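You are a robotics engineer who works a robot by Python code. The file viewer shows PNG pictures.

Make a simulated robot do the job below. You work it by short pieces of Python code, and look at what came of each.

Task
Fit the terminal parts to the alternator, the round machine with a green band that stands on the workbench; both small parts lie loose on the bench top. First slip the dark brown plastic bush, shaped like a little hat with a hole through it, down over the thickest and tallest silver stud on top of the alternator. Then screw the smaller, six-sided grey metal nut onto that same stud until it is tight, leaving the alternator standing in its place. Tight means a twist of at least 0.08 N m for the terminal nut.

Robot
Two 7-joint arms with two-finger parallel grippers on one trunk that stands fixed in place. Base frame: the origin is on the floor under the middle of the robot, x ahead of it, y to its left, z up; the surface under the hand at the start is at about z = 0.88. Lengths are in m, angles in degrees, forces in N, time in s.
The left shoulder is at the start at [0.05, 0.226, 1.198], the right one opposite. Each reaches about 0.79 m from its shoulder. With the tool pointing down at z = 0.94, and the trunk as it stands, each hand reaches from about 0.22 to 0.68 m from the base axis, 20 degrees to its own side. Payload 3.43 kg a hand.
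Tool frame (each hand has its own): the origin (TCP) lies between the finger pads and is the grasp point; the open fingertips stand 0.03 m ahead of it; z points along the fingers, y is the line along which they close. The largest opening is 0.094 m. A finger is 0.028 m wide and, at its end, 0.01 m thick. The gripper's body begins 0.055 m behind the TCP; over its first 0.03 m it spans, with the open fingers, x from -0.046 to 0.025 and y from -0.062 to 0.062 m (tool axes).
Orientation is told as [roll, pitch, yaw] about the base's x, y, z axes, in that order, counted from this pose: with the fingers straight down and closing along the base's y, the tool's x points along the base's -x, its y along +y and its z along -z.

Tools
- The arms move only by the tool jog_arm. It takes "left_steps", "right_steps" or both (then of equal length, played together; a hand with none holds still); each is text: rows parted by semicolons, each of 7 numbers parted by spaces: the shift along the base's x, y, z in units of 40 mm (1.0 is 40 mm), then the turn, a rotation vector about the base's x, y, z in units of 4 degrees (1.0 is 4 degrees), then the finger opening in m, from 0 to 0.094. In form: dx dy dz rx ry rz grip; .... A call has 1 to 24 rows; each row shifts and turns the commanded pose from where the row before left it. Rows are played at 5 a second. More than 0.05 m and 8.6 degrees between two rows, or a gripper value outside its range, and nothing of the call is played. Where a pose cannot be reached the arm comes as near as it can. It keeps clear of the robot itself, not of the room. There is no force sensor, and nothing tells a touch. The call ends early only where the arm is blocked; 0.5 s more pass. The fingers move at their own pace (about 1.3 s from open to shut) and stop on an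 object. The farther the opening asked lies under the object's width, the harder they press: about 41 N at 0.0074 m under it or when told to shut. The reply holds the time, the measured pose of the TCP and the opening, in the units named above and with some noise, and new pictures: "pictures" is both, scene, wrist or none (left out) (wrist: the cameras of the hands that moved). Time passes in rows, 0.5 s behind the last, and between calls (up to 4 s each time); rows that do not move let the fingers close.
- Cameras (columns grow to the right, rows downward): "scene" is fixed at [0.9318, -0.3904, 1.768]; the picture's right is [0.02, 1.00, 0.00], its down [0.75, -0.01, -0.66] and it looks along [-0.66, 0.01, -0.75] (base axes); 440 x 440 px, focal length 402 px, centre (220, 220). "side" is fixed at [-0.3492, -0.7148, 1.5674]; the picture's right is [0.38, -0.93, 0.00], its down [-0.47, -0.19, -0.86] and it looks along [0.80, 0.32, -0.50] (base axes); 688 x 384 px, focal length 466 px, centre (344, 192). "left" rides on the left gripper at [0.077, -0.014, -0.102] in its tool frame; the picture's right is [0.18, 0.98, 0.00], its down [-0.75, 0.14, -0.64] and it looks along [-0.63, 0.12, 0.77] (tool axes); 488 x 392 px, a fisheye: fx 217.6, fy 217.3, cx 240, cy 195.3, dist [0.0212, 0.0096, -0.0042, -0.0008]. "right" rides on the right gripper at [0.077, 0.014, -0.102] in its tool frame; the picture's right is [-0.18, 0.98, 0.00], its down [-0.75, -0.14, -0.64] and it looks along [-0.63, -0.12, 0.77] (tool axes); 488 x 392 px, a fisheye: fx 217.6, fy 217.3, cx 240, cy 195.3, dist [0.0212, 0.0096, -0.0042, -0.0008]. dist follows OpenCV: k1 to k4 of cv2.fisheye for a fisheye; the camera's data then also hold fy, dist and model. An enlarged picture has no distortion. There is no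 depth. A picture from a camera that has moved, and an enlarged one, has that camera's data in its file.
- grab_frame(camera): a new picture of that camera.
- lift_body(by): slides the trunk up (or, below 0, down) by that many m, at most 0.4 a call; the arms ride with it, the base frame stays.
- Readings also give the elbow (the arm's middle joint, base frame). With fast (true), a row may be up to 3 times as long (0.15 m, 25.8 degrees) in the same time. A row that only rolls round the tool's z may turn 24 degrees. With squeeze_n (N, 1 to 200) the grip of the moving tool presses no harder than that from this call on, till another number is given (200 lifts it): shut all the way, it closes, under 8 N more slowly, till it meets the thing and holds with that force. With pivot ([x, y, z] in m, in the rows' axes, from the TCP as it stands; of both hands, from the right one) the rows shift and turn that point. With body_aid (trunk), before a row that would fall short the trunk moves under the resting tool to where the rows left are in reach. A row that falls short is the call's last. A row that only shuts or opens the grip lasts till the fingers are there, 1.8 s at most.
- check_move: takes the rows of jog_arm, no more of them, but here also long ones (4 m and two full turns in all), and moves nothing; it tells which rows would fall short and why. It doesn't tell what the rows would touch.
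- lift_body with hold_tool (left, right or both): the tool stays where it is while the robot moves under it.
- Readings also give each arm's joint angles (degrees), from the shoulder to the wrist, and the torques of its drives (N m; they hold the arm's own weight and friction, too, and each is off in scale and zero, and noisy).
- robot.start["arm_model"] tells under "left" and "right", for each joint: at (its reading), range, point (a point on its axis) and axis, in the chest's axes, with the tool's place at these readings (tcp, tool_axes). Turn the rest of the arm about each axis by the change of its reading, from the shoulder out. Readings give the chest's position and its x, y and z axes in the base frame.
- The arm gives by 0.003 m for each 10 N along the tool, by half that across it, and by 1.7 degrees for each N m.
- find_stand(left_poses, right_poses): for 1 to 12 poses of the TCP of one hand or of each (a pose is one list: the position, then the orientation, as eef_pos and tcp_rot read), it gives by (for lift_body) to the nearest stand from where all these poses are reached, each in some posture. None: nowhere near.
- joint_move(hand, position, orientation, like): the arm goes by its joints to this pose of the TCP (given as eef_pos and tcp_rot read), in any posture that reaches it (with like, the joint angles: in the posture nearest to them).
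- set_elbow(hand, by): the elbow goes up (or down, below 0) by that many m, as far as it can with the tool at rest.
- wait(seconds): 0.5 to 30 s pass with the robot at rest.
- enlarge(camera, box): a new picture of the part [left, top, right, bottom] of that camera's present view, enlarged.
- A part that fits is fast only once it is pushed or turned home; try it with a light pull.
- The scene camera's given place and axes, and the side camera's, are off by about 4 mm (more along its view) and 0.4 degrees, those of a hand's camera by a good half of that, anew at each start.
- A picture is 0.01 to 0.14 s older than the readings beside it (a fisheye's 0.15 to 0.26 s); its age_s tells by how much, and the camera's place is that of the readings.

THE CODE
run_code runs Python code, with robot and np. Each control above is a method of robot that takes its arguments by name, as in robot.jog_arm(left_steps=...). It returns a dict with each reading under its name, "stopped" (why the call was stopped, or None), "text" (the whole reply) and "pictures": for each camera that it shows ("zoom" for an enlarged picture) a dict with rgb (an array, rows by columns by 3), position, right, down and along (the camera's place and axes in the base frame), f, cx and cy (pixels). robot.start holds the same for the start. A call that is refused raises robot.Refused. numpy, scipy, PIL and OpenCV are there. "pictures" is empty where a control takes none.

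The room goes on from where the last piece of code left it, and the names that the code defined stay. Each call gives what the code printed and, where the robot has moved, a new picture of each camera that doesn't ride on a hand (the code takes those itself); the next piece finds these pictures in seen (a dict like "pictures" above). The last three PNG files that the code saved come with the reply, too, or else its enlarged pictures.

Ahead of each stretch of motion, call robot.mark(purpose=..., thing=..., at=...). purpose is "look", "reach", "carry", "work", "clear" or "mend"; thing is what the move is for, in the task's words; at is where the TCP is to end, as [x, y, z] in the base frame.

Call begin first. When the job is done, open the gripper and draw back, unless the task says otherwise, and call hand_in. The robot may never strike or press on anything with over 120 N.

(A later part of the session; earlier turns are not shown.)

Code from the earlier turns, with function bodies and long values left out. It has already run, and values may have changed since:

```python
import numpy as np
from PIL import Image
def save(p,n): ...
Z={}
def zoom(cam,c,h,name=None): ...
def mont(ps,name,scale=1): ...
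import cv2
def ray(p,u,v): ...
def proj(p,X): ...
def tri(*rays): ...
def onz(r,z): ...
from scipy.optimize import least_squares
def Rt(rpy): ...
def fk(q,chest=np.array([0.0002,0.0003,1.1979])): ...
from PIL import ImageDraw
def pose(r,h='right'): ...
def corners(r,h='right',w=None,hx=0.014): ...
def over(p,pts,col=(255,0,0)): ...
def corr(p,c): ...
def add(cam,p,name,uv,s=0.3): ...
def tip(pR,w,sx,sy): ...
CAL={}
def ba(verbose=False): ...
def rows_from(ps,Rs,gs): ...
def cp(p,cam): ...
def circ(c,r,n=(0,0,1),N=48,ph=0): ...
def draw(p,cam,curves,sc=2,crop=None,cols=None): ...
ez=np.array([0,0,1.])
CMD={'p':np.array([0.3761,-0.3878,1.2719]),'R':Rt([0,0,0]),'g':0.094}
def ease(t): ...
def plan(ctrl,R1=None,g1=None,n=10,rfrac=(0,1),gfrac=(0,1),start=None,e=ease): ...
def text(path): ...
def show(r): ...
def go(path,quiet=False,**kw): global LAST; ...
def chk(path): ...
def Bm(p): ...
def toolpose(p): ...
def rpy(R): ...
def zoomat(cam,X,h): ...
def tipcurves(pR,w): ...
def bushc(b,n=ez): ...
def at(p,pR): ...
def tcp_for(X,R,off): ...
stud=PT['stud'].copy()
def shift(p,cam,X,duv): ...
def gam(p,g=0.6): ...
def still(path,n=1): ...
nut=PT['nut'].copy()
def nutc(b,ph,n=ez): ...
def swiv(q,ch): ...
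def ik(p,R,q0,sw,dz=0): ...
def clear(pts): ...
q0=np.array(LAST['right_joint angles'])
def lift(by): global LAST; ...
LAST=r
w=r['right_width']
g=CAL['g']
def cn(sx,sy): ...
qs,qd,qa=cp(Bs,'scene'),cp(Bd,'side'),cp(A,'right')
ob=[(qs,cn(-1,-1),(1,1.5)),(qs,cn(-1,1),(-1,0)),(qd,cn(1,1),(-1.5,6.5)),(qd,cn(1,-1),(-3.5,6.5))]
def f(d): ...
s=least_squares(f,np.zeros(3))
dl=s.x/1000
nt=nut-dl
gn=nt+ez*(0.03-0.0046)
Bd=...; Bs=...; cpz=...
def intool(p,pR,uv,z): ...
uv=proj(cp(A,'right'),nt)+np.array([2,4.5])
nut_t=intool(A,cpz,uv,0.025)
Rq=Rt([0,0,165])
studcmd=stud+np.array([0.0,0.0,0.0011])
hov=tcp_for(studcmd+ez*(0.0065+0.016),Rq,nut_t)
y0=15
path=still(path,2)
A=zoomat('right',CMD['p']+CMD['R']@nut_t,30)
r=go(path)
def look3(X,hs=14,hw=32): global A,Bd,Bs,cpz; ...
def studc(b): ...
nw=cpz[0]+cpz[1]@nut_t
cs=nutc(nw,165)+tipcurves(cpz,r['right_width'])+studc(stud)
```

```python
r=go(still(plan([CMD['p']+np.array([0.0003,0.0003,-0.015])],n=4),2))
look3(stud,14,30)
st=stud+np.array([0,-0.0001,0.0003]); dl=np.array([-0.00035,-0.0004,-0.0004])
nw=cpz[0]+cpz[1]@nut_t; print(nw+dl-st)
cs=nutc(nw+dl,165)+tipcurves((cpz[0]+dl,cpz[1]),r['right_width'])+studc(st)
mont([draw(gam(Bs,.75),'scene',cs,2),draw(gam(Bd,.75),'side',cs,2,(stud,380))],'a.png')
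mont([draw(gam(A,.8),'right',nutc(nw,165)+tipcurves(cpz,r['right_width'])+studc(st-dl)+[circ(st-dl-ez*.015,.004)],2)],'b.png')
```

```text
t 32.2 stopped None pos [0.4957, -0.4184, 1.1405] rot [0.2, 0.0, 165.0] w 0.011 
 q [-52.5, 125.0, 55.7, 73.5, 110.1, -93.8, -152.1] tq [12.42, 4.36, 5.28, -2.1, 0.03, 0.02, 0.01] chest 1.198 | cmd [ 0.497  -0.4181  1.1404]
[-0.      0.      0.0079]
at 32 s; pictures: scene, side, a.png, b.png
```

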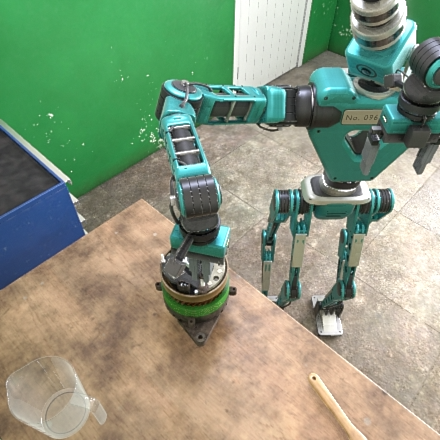

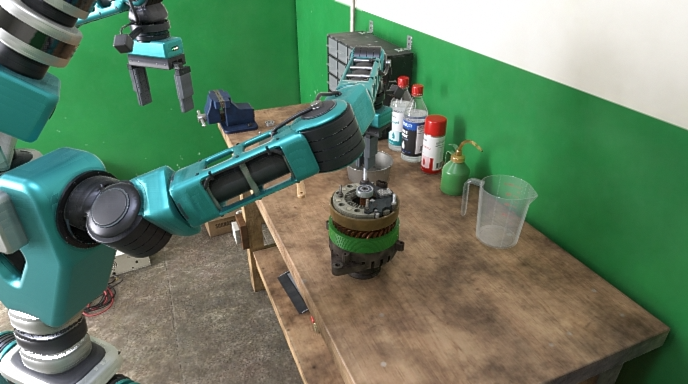

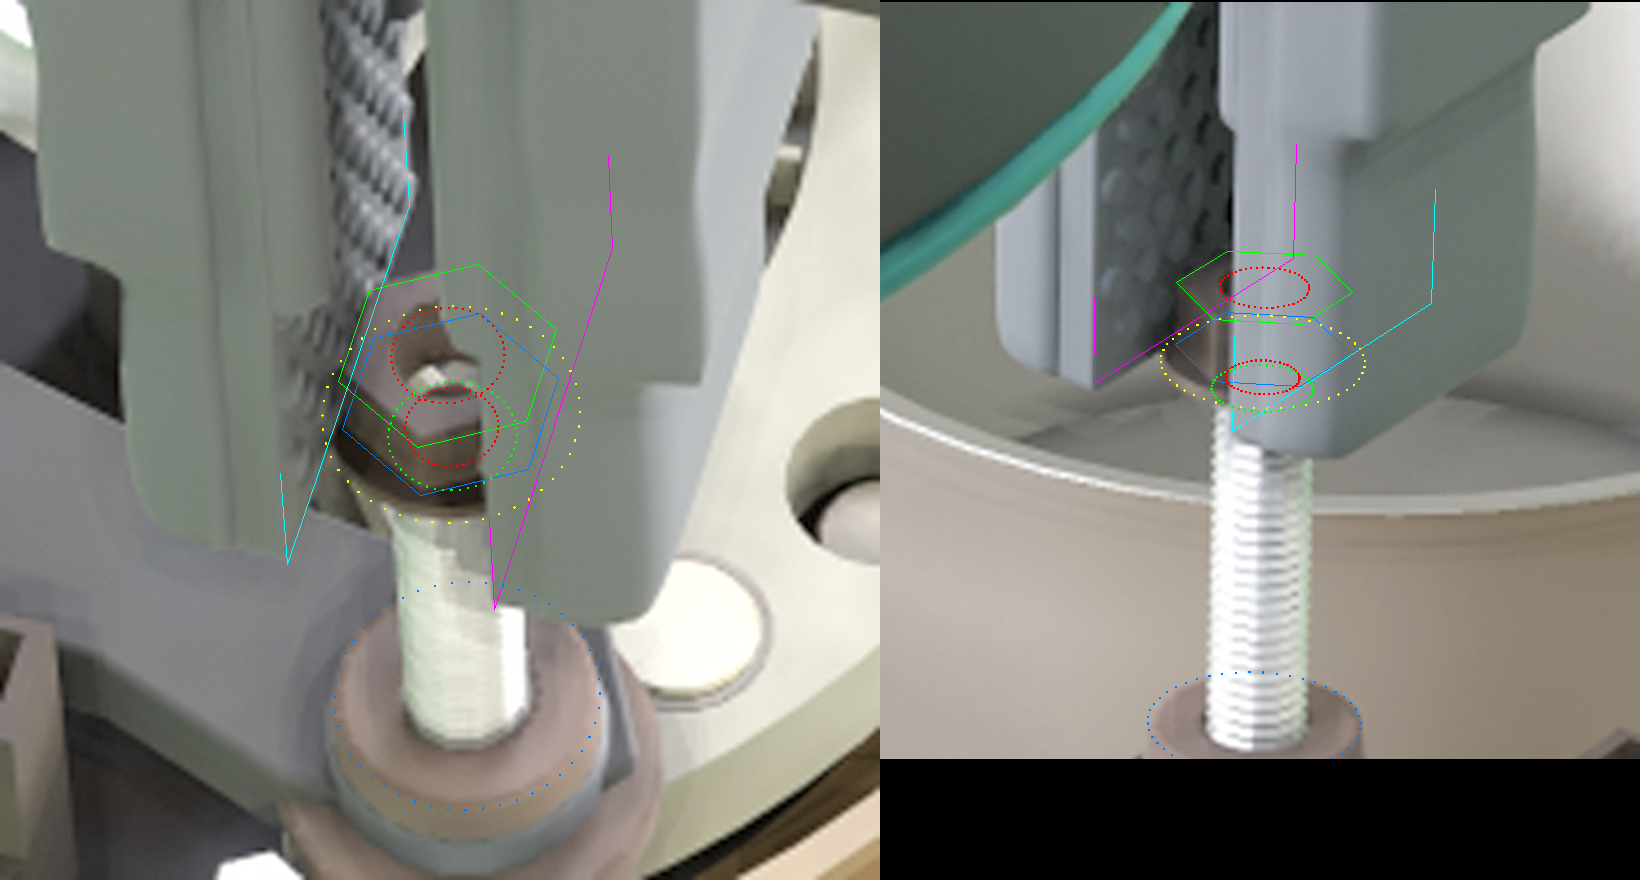

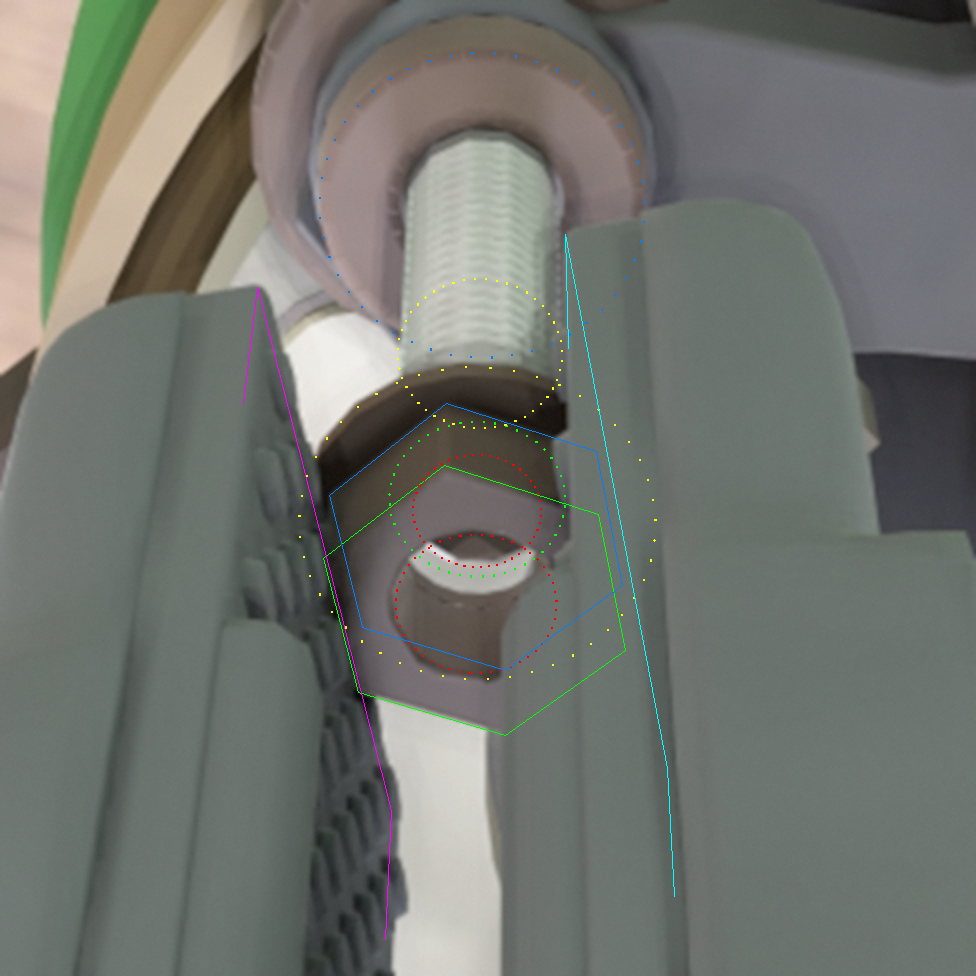

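```python
r=go(still(plan([CMD['p']+np.array([0.0001,0,-0.0036])],n=3),2))
def view(yaw,dz=0,X=None,wz=0):
    X=stud if X is None else X
    look3(X,14,30)
    nw=cpz[0]+cpz[1]@nut_t+ez*dz; w=LAST['right_width']
    cs=nutc(nw+dl,yaw)+tipcurves((cpz[0]+dl+ez*dz,cpz[1]),w)+studc(st)
    mont([draw(gam(Bs,.75),'scene',cs,2),draw(gam(Bd,.75),'side',cs,2,(X,380))],'a.png')
    mont([draw(gam(A,.8),'right',nutc(nw-ez*dz,yaw)+tipcurves(cpz,w)+studc(st-dl-ez*dz),2)],'b.png')
    print('nut top over stud top (commanded)',nw+dl-st)
view(165)
```

```text
t 33.3 stopped None pos [0.4959, -0.4192, 1.1352] rot [0.2, 0.1, 165.0] w 0.011 
 q [-52.7, 124.9, 55.5, 74.0, 110.0, -93.2, -151.9] tq [12.54, 4.81, 5.51, -2.19, 0.21, -0.03, 0.03] chest 1.198 | cmd [ 0.4971 -0.4181  1.1368]
nut top over stud top (commanded) [0.     0.     0.0043]
at 33 s; pictures: scene, side, a.png, b.png
```

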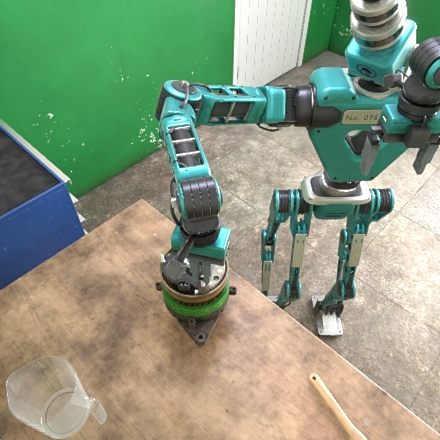

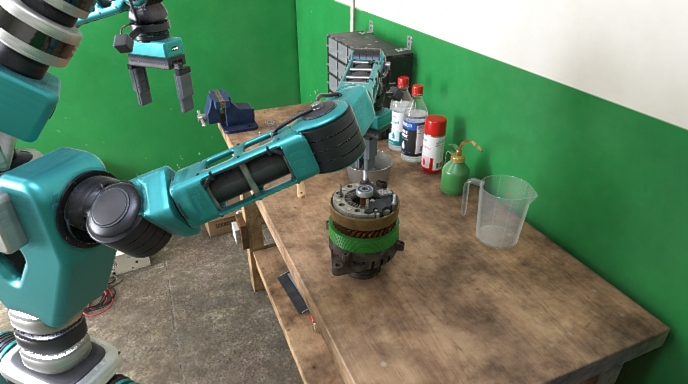

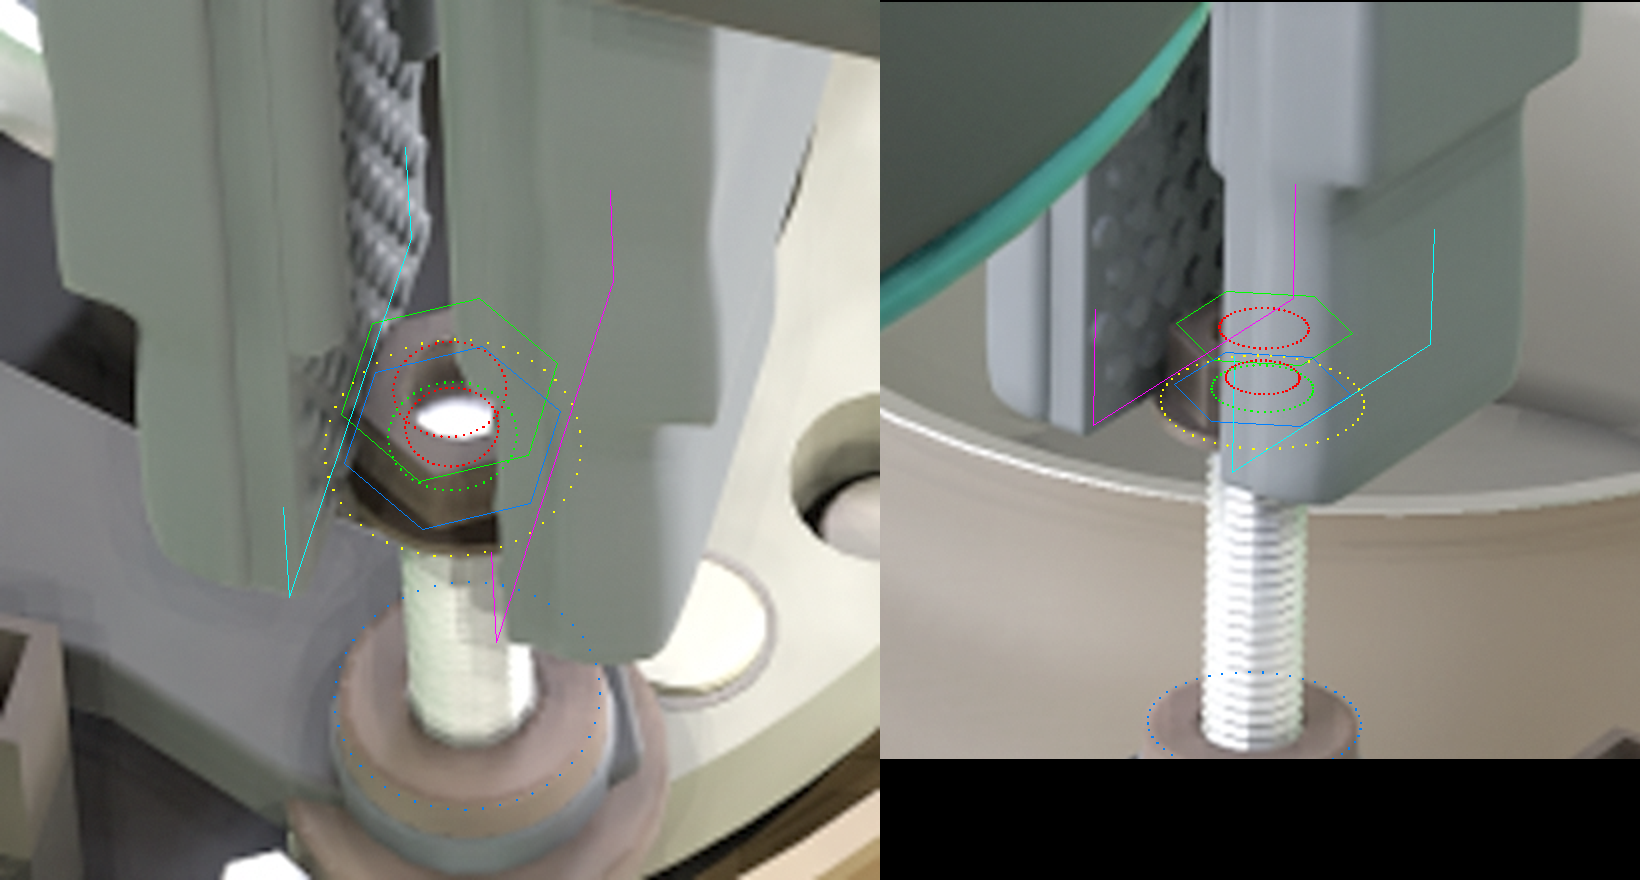

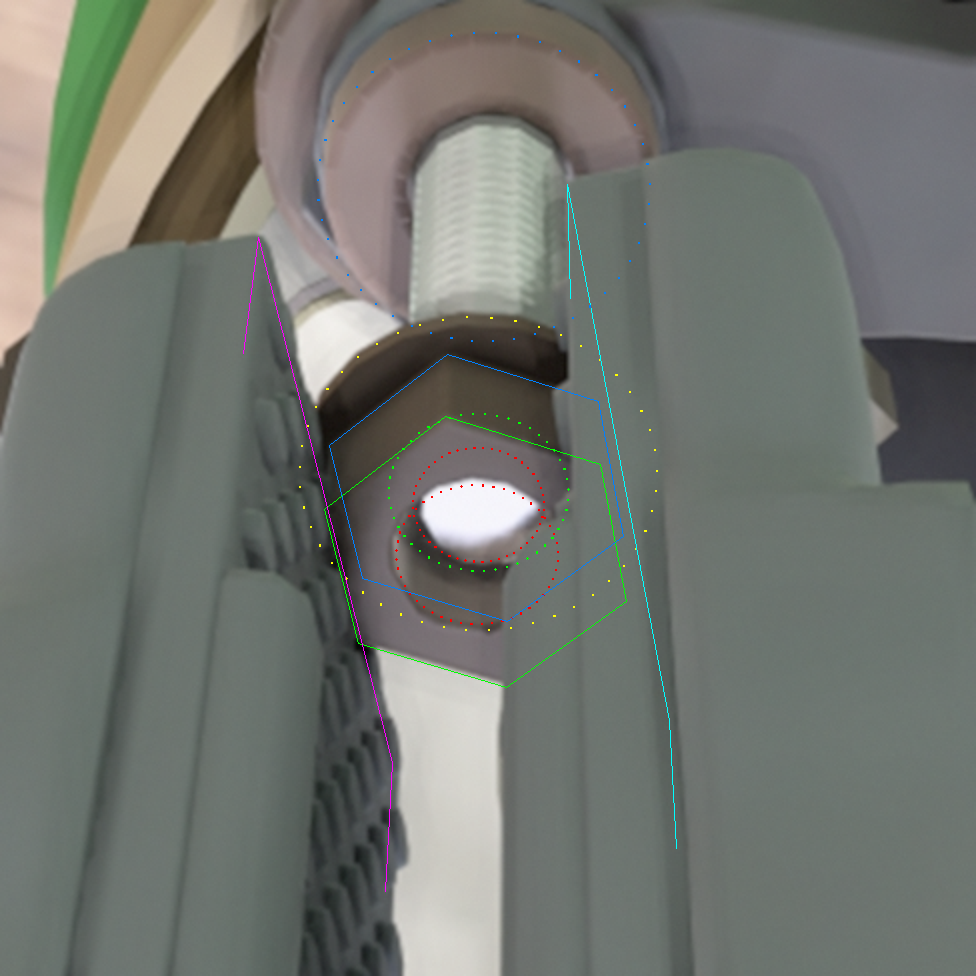

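```python
def altcheck(name='a.png',quiet=False):
    a=robot.enlarge(camera='scene',box=[150,220,240,310])['pictures']['zoom']; b=robot.enlarge(camera='side',box=[320,155,410,245])['pictures']['zoom']
    out={}
    for key,new,pts in (('s_alt',a,{'lugL':(40,322),'lugR':(408,345),'st2':(62,190),'conn':(165,322),'hexpin':(226,352),'disc':(293,308),'hole':(322,285)}),('d_alt',b,{'lugL':(186,295),'lugR':(495,368),'st2':(469,195),'st1':(353,222),'st3':(240,155),'conn':(415,122),'fins':(427,160)})):
        g0=cv2.cvtColor(Z[key]['rgb'],cv2.COLOR_RGB2GRAY).astype(np.float32); g1=cv2.cvtColor(new['rgb'],cv2.COLOR_RGB2GRAY).astype(np.float32)
        for n,(u,v) in pts.items():
            h=14; m=12
            G0=np.pad(g0,40,mode='edge');G1=np.pad(g1,40,mode='edge'); u+=40; v+=40
            T=cv2.resize(G0[v-h:v+h,u-h:u+h],None,fx=4,fy=4,interpolation=cv2.INTER_CUBIC); I=cv2.resize(G1[v-h-m:v+h+m,u-h-m:u+h+m],None,fx=4,fy=4,interpolation=cv2.INTER_CUBIC)
            R_=cv2.matchTemplate(I,T,cv2.TM_CCOEFF_NORMED); _,mx,_,loc=cv2.minMaxLoc(R_)
            out[key[0]+n]=(loc[0]/4-m,loc[1]/4-m,round(mx,2))
    if not quiet: print(out); mont([a,b],name)
    return out
o=altcheck()
p=zoom('side',(365,250),45,'b.png')
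```

```text
{'slugL': (0.0, 0.5, 0.99), 'slugR': (0.0, -0.5, 0.99), 'sst2': (0.0, 0.5, 0.98), 'sconn': (0.5, 0.0, 0.98), 'shexpin': (0.5, -0.25, 0.99), 'sdisc': (0.75, 0.0, 0.56), 'shole': (0.25, -0.5, 0.96), 'dlugL': (0.0, 0.25, 0.99), 'dlugR': (0.25, -0.25, 1.0), 'dst2': (0.25, -0.25, 0.99), 'dst1': (0.25, 0.0, 0.95), 'dst3': (0.0, 0.0, 0.98), 'dconn': (0.0, 0.0, 0.98), 'dfins': (0.0, 0.0, 0.98)}
at 33 s; pictures: a.png, b.png
```

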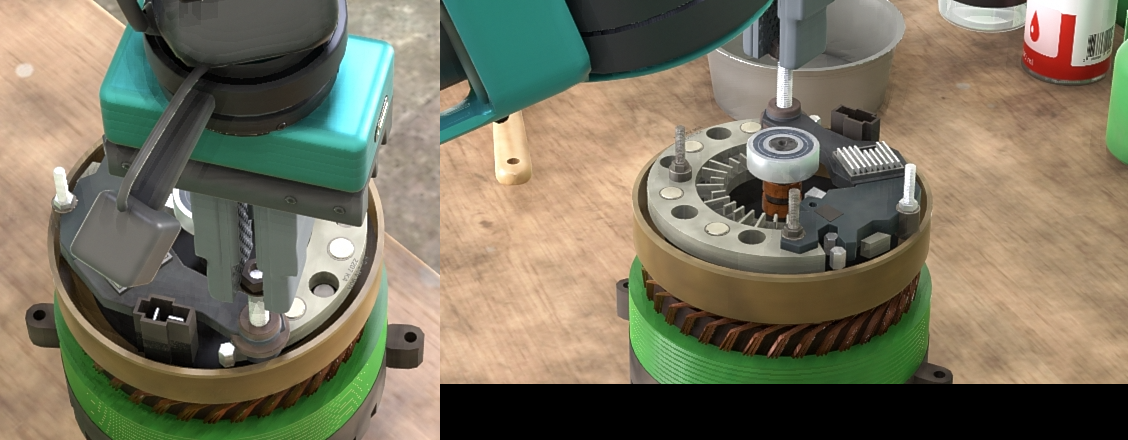

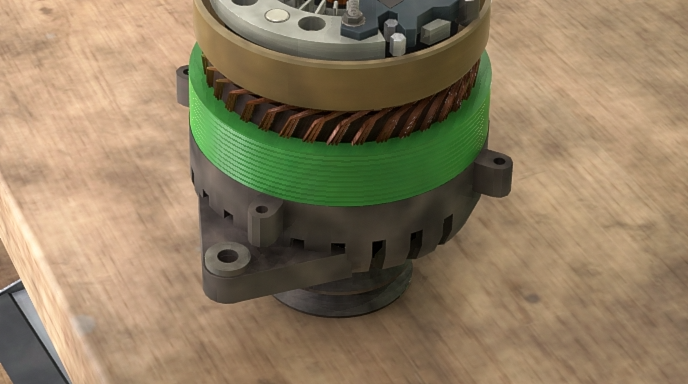

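```python
YAW=165.
def turnpath(y0,y1,n,d=np.zeros(3),dfrac=None,off=None,g=None):
    off=np.zeros(3) if off is None else off
    c0=CMD['p']+CMD['R']@off; out=[]
    for i in range(1,n+1):
        t=i/n; R=Rt([0,0,y0+(y1-y0)*t]); u=t if dfrac is None else np.interp(t,*dfrac)
        out.append({'p':c0+d*u-R@off,'R':R,'g':CMD['g'] if g is None else g})
    return out
robot.mark(purpose='work',thing='grey metal nut',at=(CMD['p']-ez*0.003).tolist())
path=turnpath(165,15,18,np.array([0,-0.0002,-0.0022]),dfrac=([0,0.25,1],[0,0.75,1]),off=nut_t)
r=go(still(path,1)); YAW=15.
view(15)
```

```text
t 37.5 stopped None pos [0.4954, -0.4183, 1.1341] rot [0.0, 0.0, 14.9] w 0.011 
 q [-43.1, 130.5, 36.3, 73.9, 121.3, -85.3, -5.7] tq [12.69, 6.23, 4.69, -3.2, 0.15, -0.05, 0.04] chest 1.1975 | cmd [ 0.4967 -0.4186  1.1346]
nut top over stud top (commanded) [ 0.     -0.0002  0.0021]
at 37 s; pictures: scene, side, a.png, b.png
```

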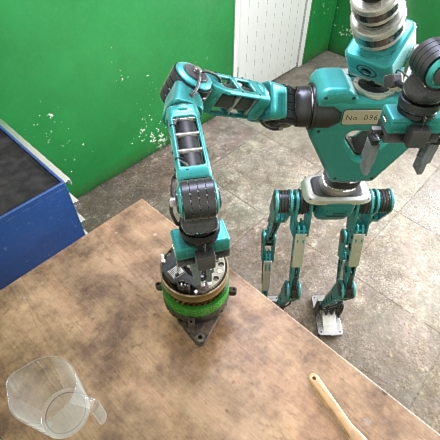

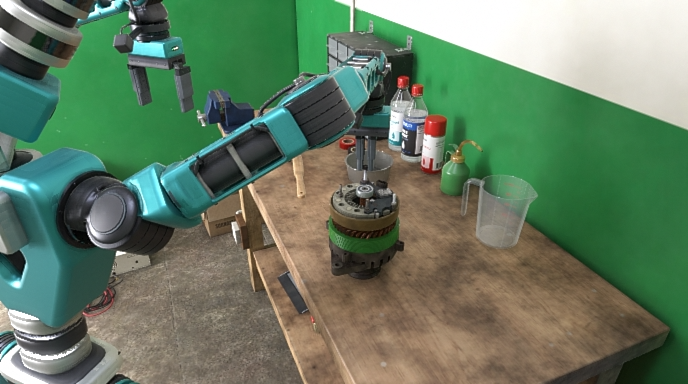

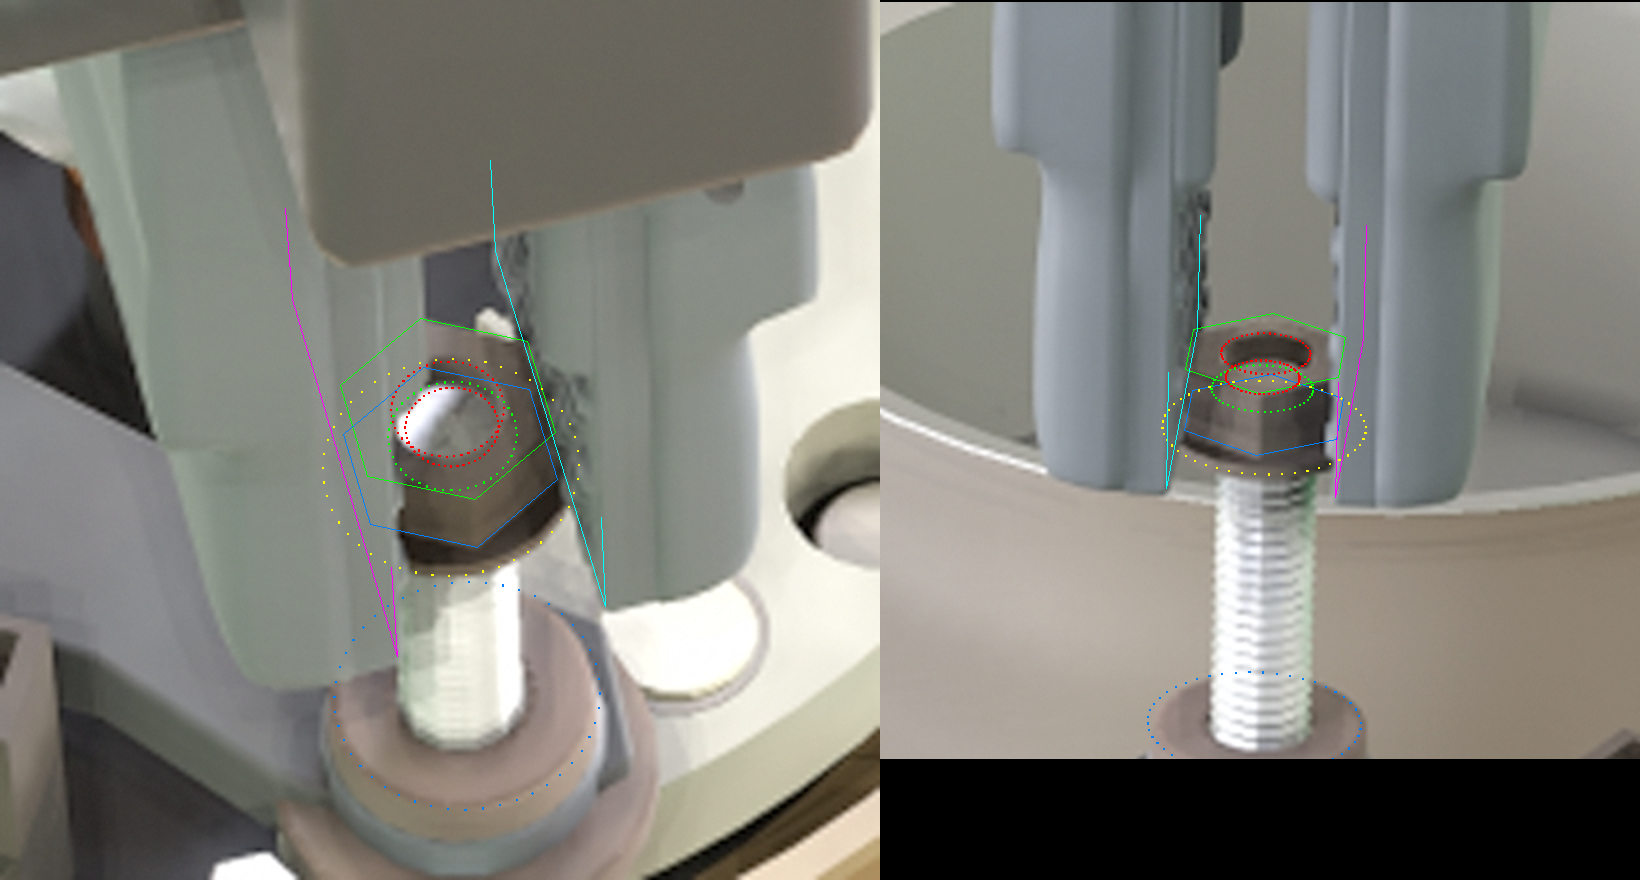

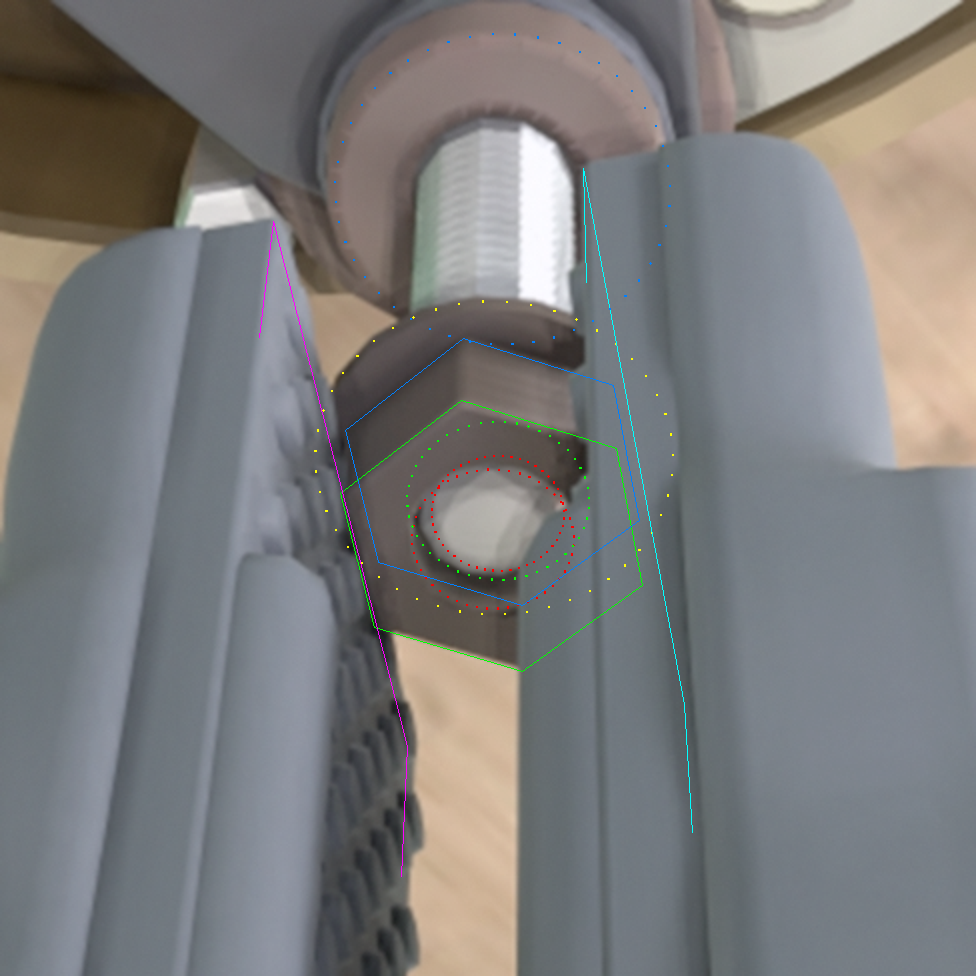

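```python
def sidez():
    return robot.enlarge(camera='side',box=[345,152,387,194])['pictures']['zoom']
def match(a,b,uv,h=(20,20),m=(20,60)):
    g0=cv2.cvtColor(a['rgb'],cv2.COLOR_RGB2GRAY).astype(np.float32); g1=cv2.cvtColor(b['rgb'],cv2.COLOR_RGB2GRAY).astype(np.float32)
    G0=np.pad(g0,150,mode='edge');G1=np.pad(g1,150,mode='edge'); u=int(uv[0])+150; v=int(uv[1])+150
    T=cv2.resize(G0[v-h[1]:v+h[1],u-h[0]:u+h[0]],None,fx=3,fy=3,interpolation=cv2.INTER_CUBIC); I=cv2.resize(G1[v-h[1]-m[1]:v+h[1]+m[1],u-h[0]-m[0]:u+h[0]+m[0]],None,fx=3,fy=3,interpolation=cv2.INTER_CUBIC)
    R_=cv2.matchTemplate(I,T,cv2.TM_CCOEFF_NORMED); _,mx,_,loc=cv2.minMaxLoc(R_)
    return loc[0]/3-m[0],loc[1]/3-m[1],round(mx,2)
s0=sidez(); qd=cp(s0,'side'); X=CMD['p']+CMD['R']@nut_t+dl-ez*0.004
pxmm=(proj(qd,X-ez*0.001)-proj(qd,X))[1]; print('px/mm',pxmm)
r=go(still(plan([CMD['p']-ez*0.0025],n=3),1))
s1=sidez()
print('nut',np.array(match(s0,s1,proj(qd,X),(25,25))[:2])/pxmm,'finger',np.array(match(s0,s1,proj(qd,X)+np.array([65,35]),(25,25))[:2])/pxmm)
view(15)
```

```text
px/mm 3.767575291811596
t 38.3 stopped None pos [0.4957, -0.4189, 1.1316] rot [0.0, 0.0, 15.0] w 0.011 
 q [-43.3, 130.4, 36.3, 74.0, 121.1, -85.0, -5.8] tq [12.4, 5.19, 4.85, -3.17, 0.1, -0.09, 0.0] chest 1.1975 | cmd [ 0.4967 -0.4186  1.1321]
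nut [0.6193 0.0885] finger [ 1.0617 -0.0885]
nut top over stud top (commanded) [ 0.     -0.0002 -0.0004]
at 38 s; pictures: scene, side, a.png, b.png
```

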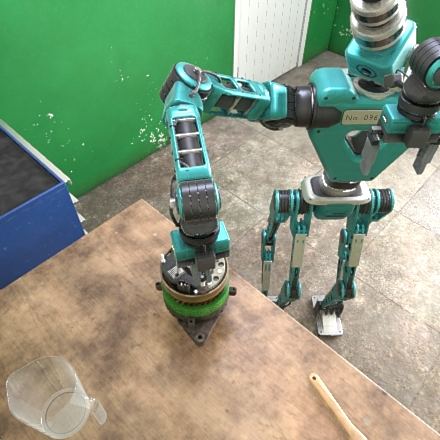

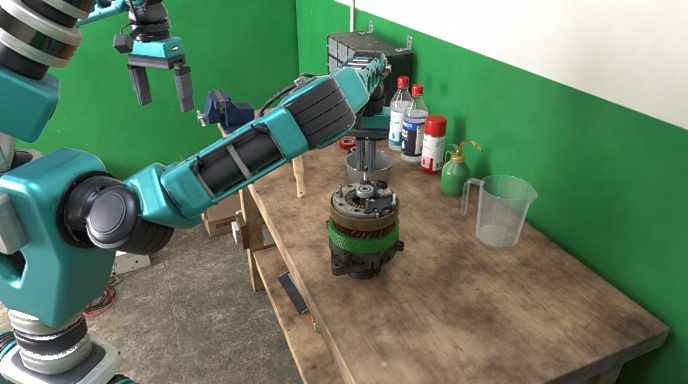

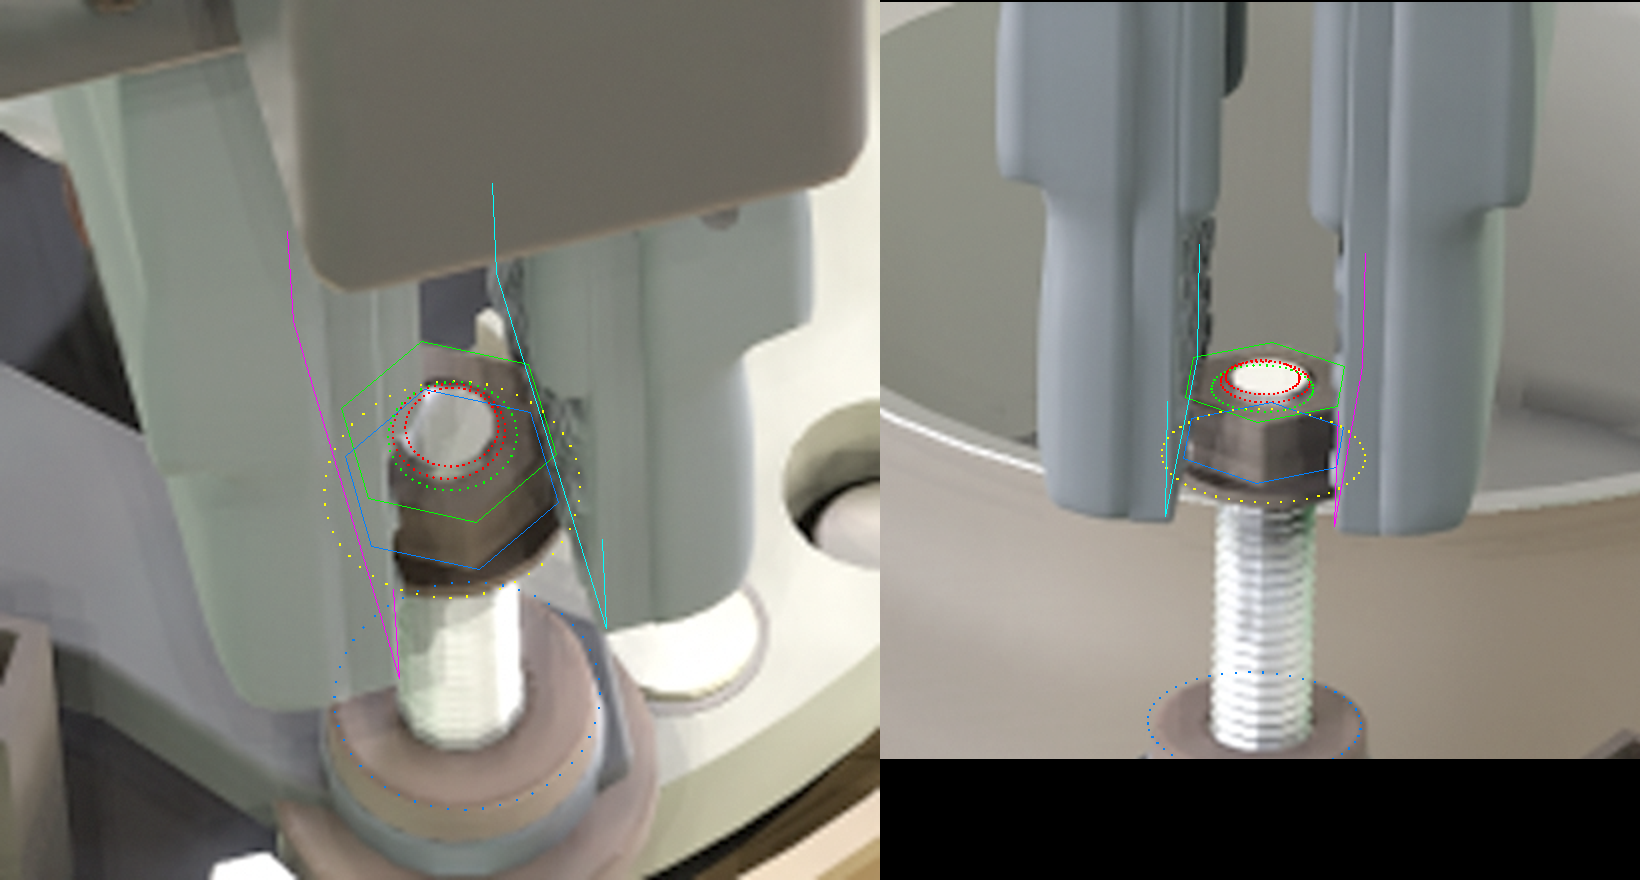

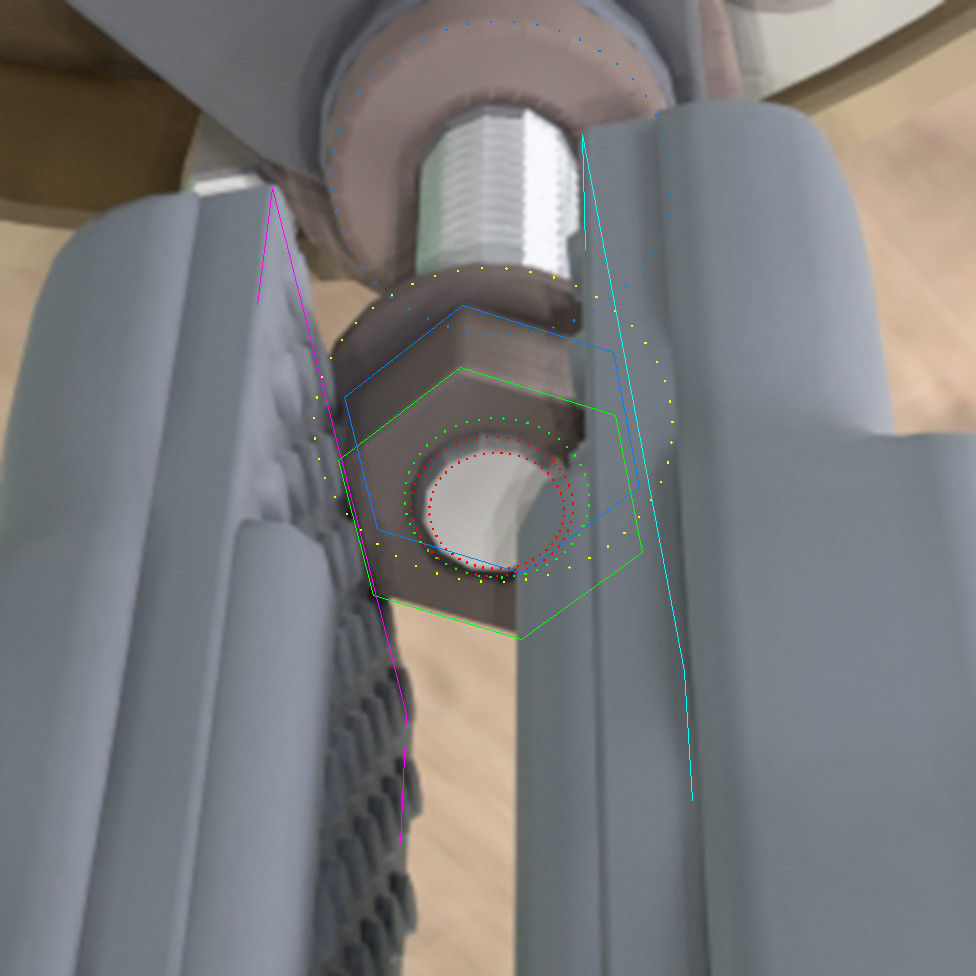

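```python
def sidez():
    robot.grab_frame(camera='side'); return robot.enlarge(camera='side',box=[345,146,389,190])['pictures']['zoom']
s0=sidez(); qd=cp(s0,'side'); z0=CMD['p'][2]
F=CMD['p']+dl+CMD['R']@np.array([0.0137,0.0075,0.0125]); uvF=proj(qd,F); pxmm=(proj(qd,F-ez*0.01)-uvF)[1]/10
im=Image.fromarray(s0['rgb']); d=ImageDraw.Draw(im); d.rectangle([uvF[0]-16,uvF[1]-22,uvF[0]+16,uvF[1]+22],outline='red'); im.save('t.png')
def lag():
    s1=sidez(); du,dv,c=match(s0,s1,uvF,(16,22),(12,120)); return (z0-CMD['p'][2])*1000-dv/pxmm,du/pxmm,c
print(lag())
robot.mark(purpose='work',thing='grey metal nut',at=[float(CMD['p'][0]),float(CMD['p'][1]),float(CMD['p'][2]-0.02)])
for i in range(3):
    r=go(plan([CMD['p']+np.array([0,0.0001 if i==0 else 0,-0.004])],n=2,e=lambda t:t),quiet=True)
    L=lag(); print(CMD['p'][2],r['right_eef_pos'],r['right_joint torques'],L)
    if L[0]>0.7 or L[2]<0.7: break
view(15,X=stud-ez*0.012)
```

```text
(np.float64(0.0), np.float64(0.0), 1.0)
1.1280821164137462 [0.4971, -0.4194, 1.13] [10.17, 5.39, 4.04, -2.48, 0.16, -0.09, 0.01] (np.float64(2.2693184133138447), np.float64(-0.2732655136872885), 0.98)
nut top over stud top (commanded) [ 0.     -0.0001 -0.0044]
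at 39 s; pictures: scene, side, t.png, a.png, b.png
```

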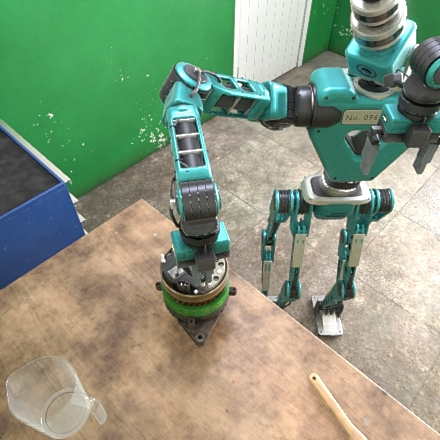

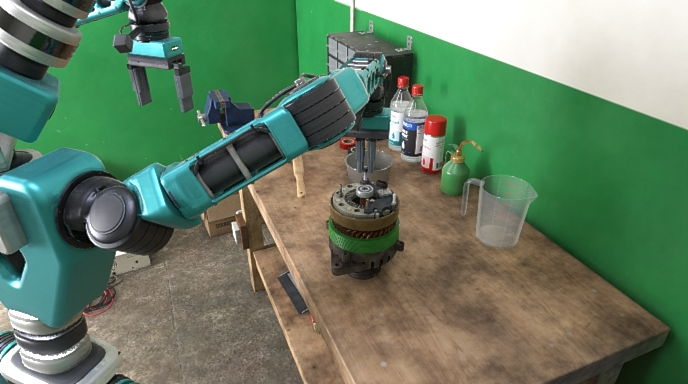

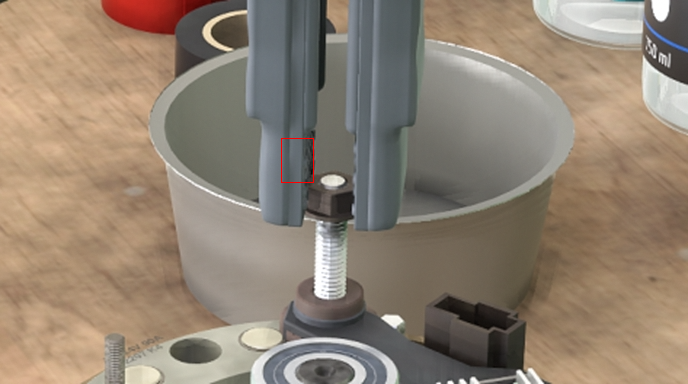

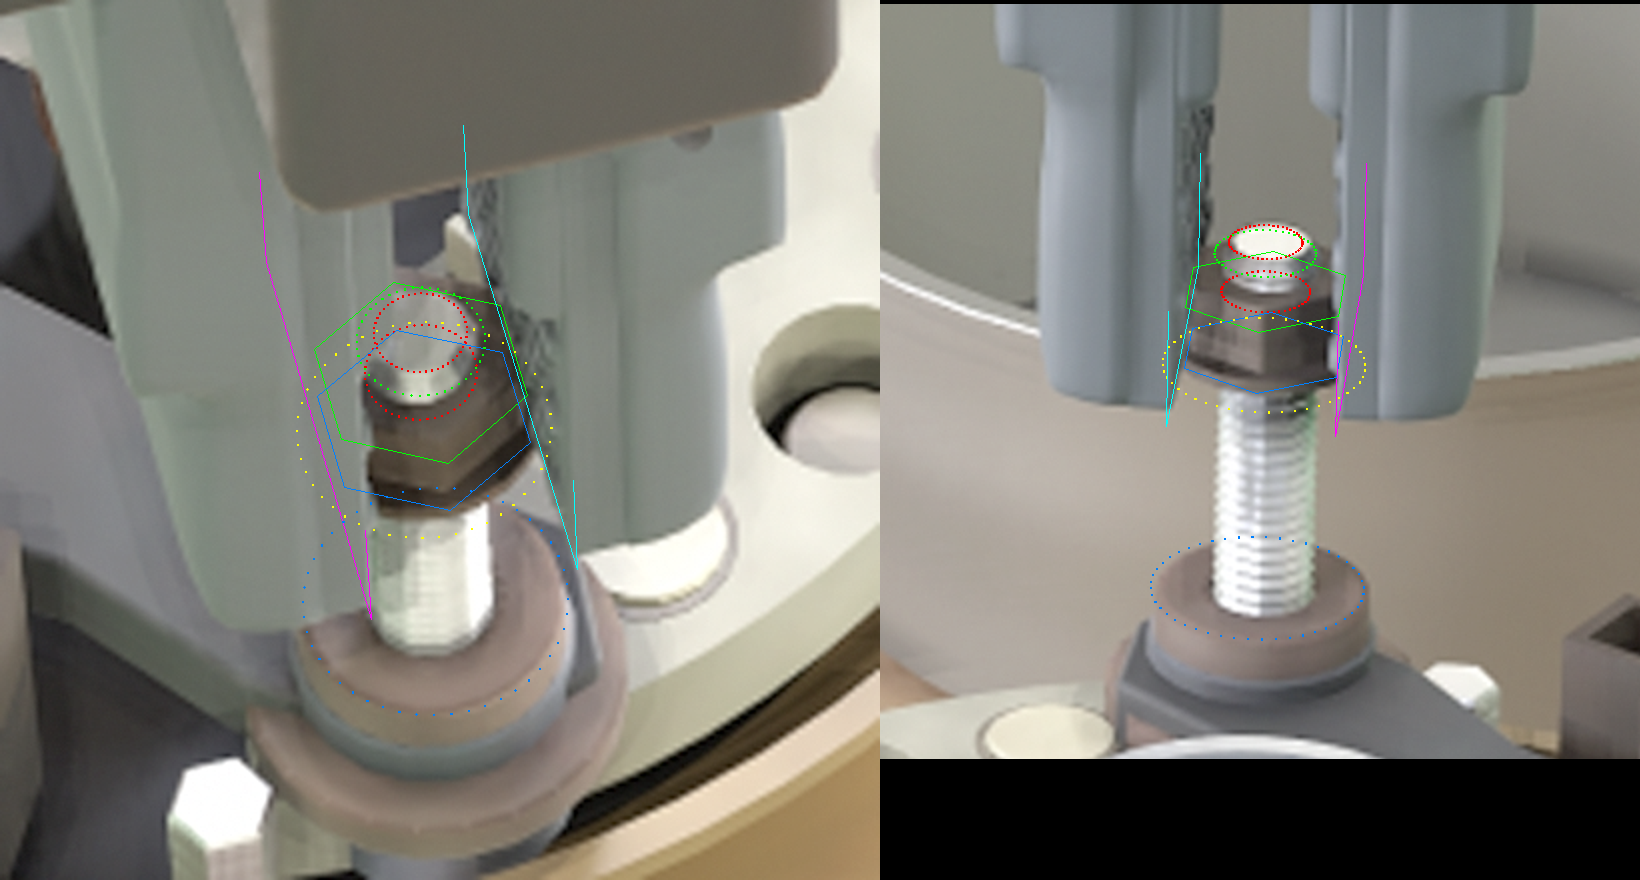

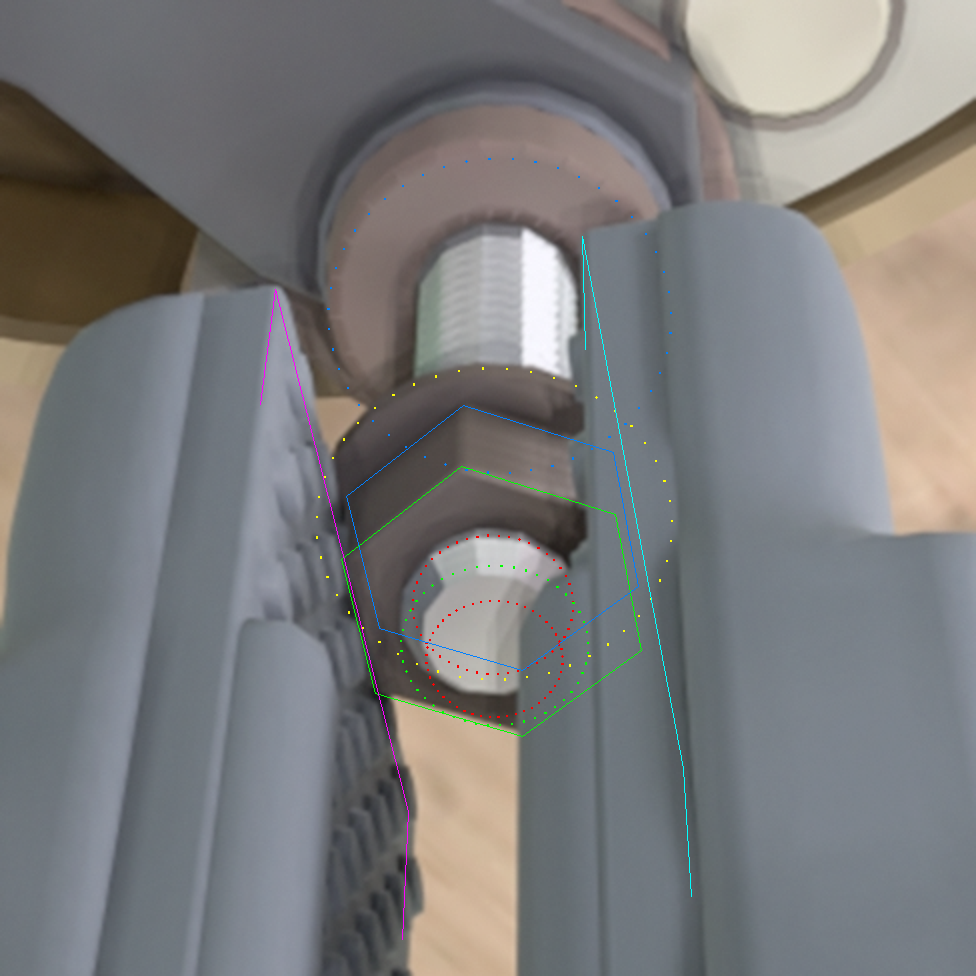

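```python
robot.mark(purpose='work',thing='grey metal nut',at=(CMD['p']-ez*0.0005).tolist())
path=turnpath(15,-150,20,np.array([0,0,-0.0003]),off=nut_t)
r=go(still(path,1)); YAW=-150.
view(-150,dz=0.002,X=stud-ez*0.012)
print(altcheck(quiet=True))
```

```text
t 43.3 stopped None pos [0.4974, -0.4204, 1.1288] rot [0.3, 0.0, -149.6] w 0.0111 
 q [-37.6, 138.0, 20.2, 74.3, 133.2, -77.5, 153.6] tq [11.63, 6.18, 3.97, -2.86, 0.6, -0.04, 0.18] chest 1.1972 | cmd [ 0.497  -0.4181  1.1278]
nut top over stud top (commanded) [ 0.     -0.0001 -0.0027]
{'slugL': (0.75, -3.5, 0.97), 'slugR': (-0.25, 3.5, 0.99), 'sst2': (0.75, -2.5, 0.95), 'sconn': (-2.75, -0.75, 0.98), 'shexpin': (-3.5, 0.25, 0.99), 'sdisc': (-2.5, 2.0, 0.63), 'shole': (-5.75, 5.75, 0.49), 'dlugL': (0.25, -0.75, 0.88), 'dlugR': (-0.5, 2.0, 0.99), 'dst2': (-1.25, 1.25, 0.97), 'dst1': (-2.0, 0.0, 0.89), 'dst3': (0.5, -1.0, 0.97), 'dconn': (2.0, 1.0, 0.97), 'dfins': (0.5, 1.0, 0.95)}
at 43 s; pictures: scene, side, a.png, b.png
```

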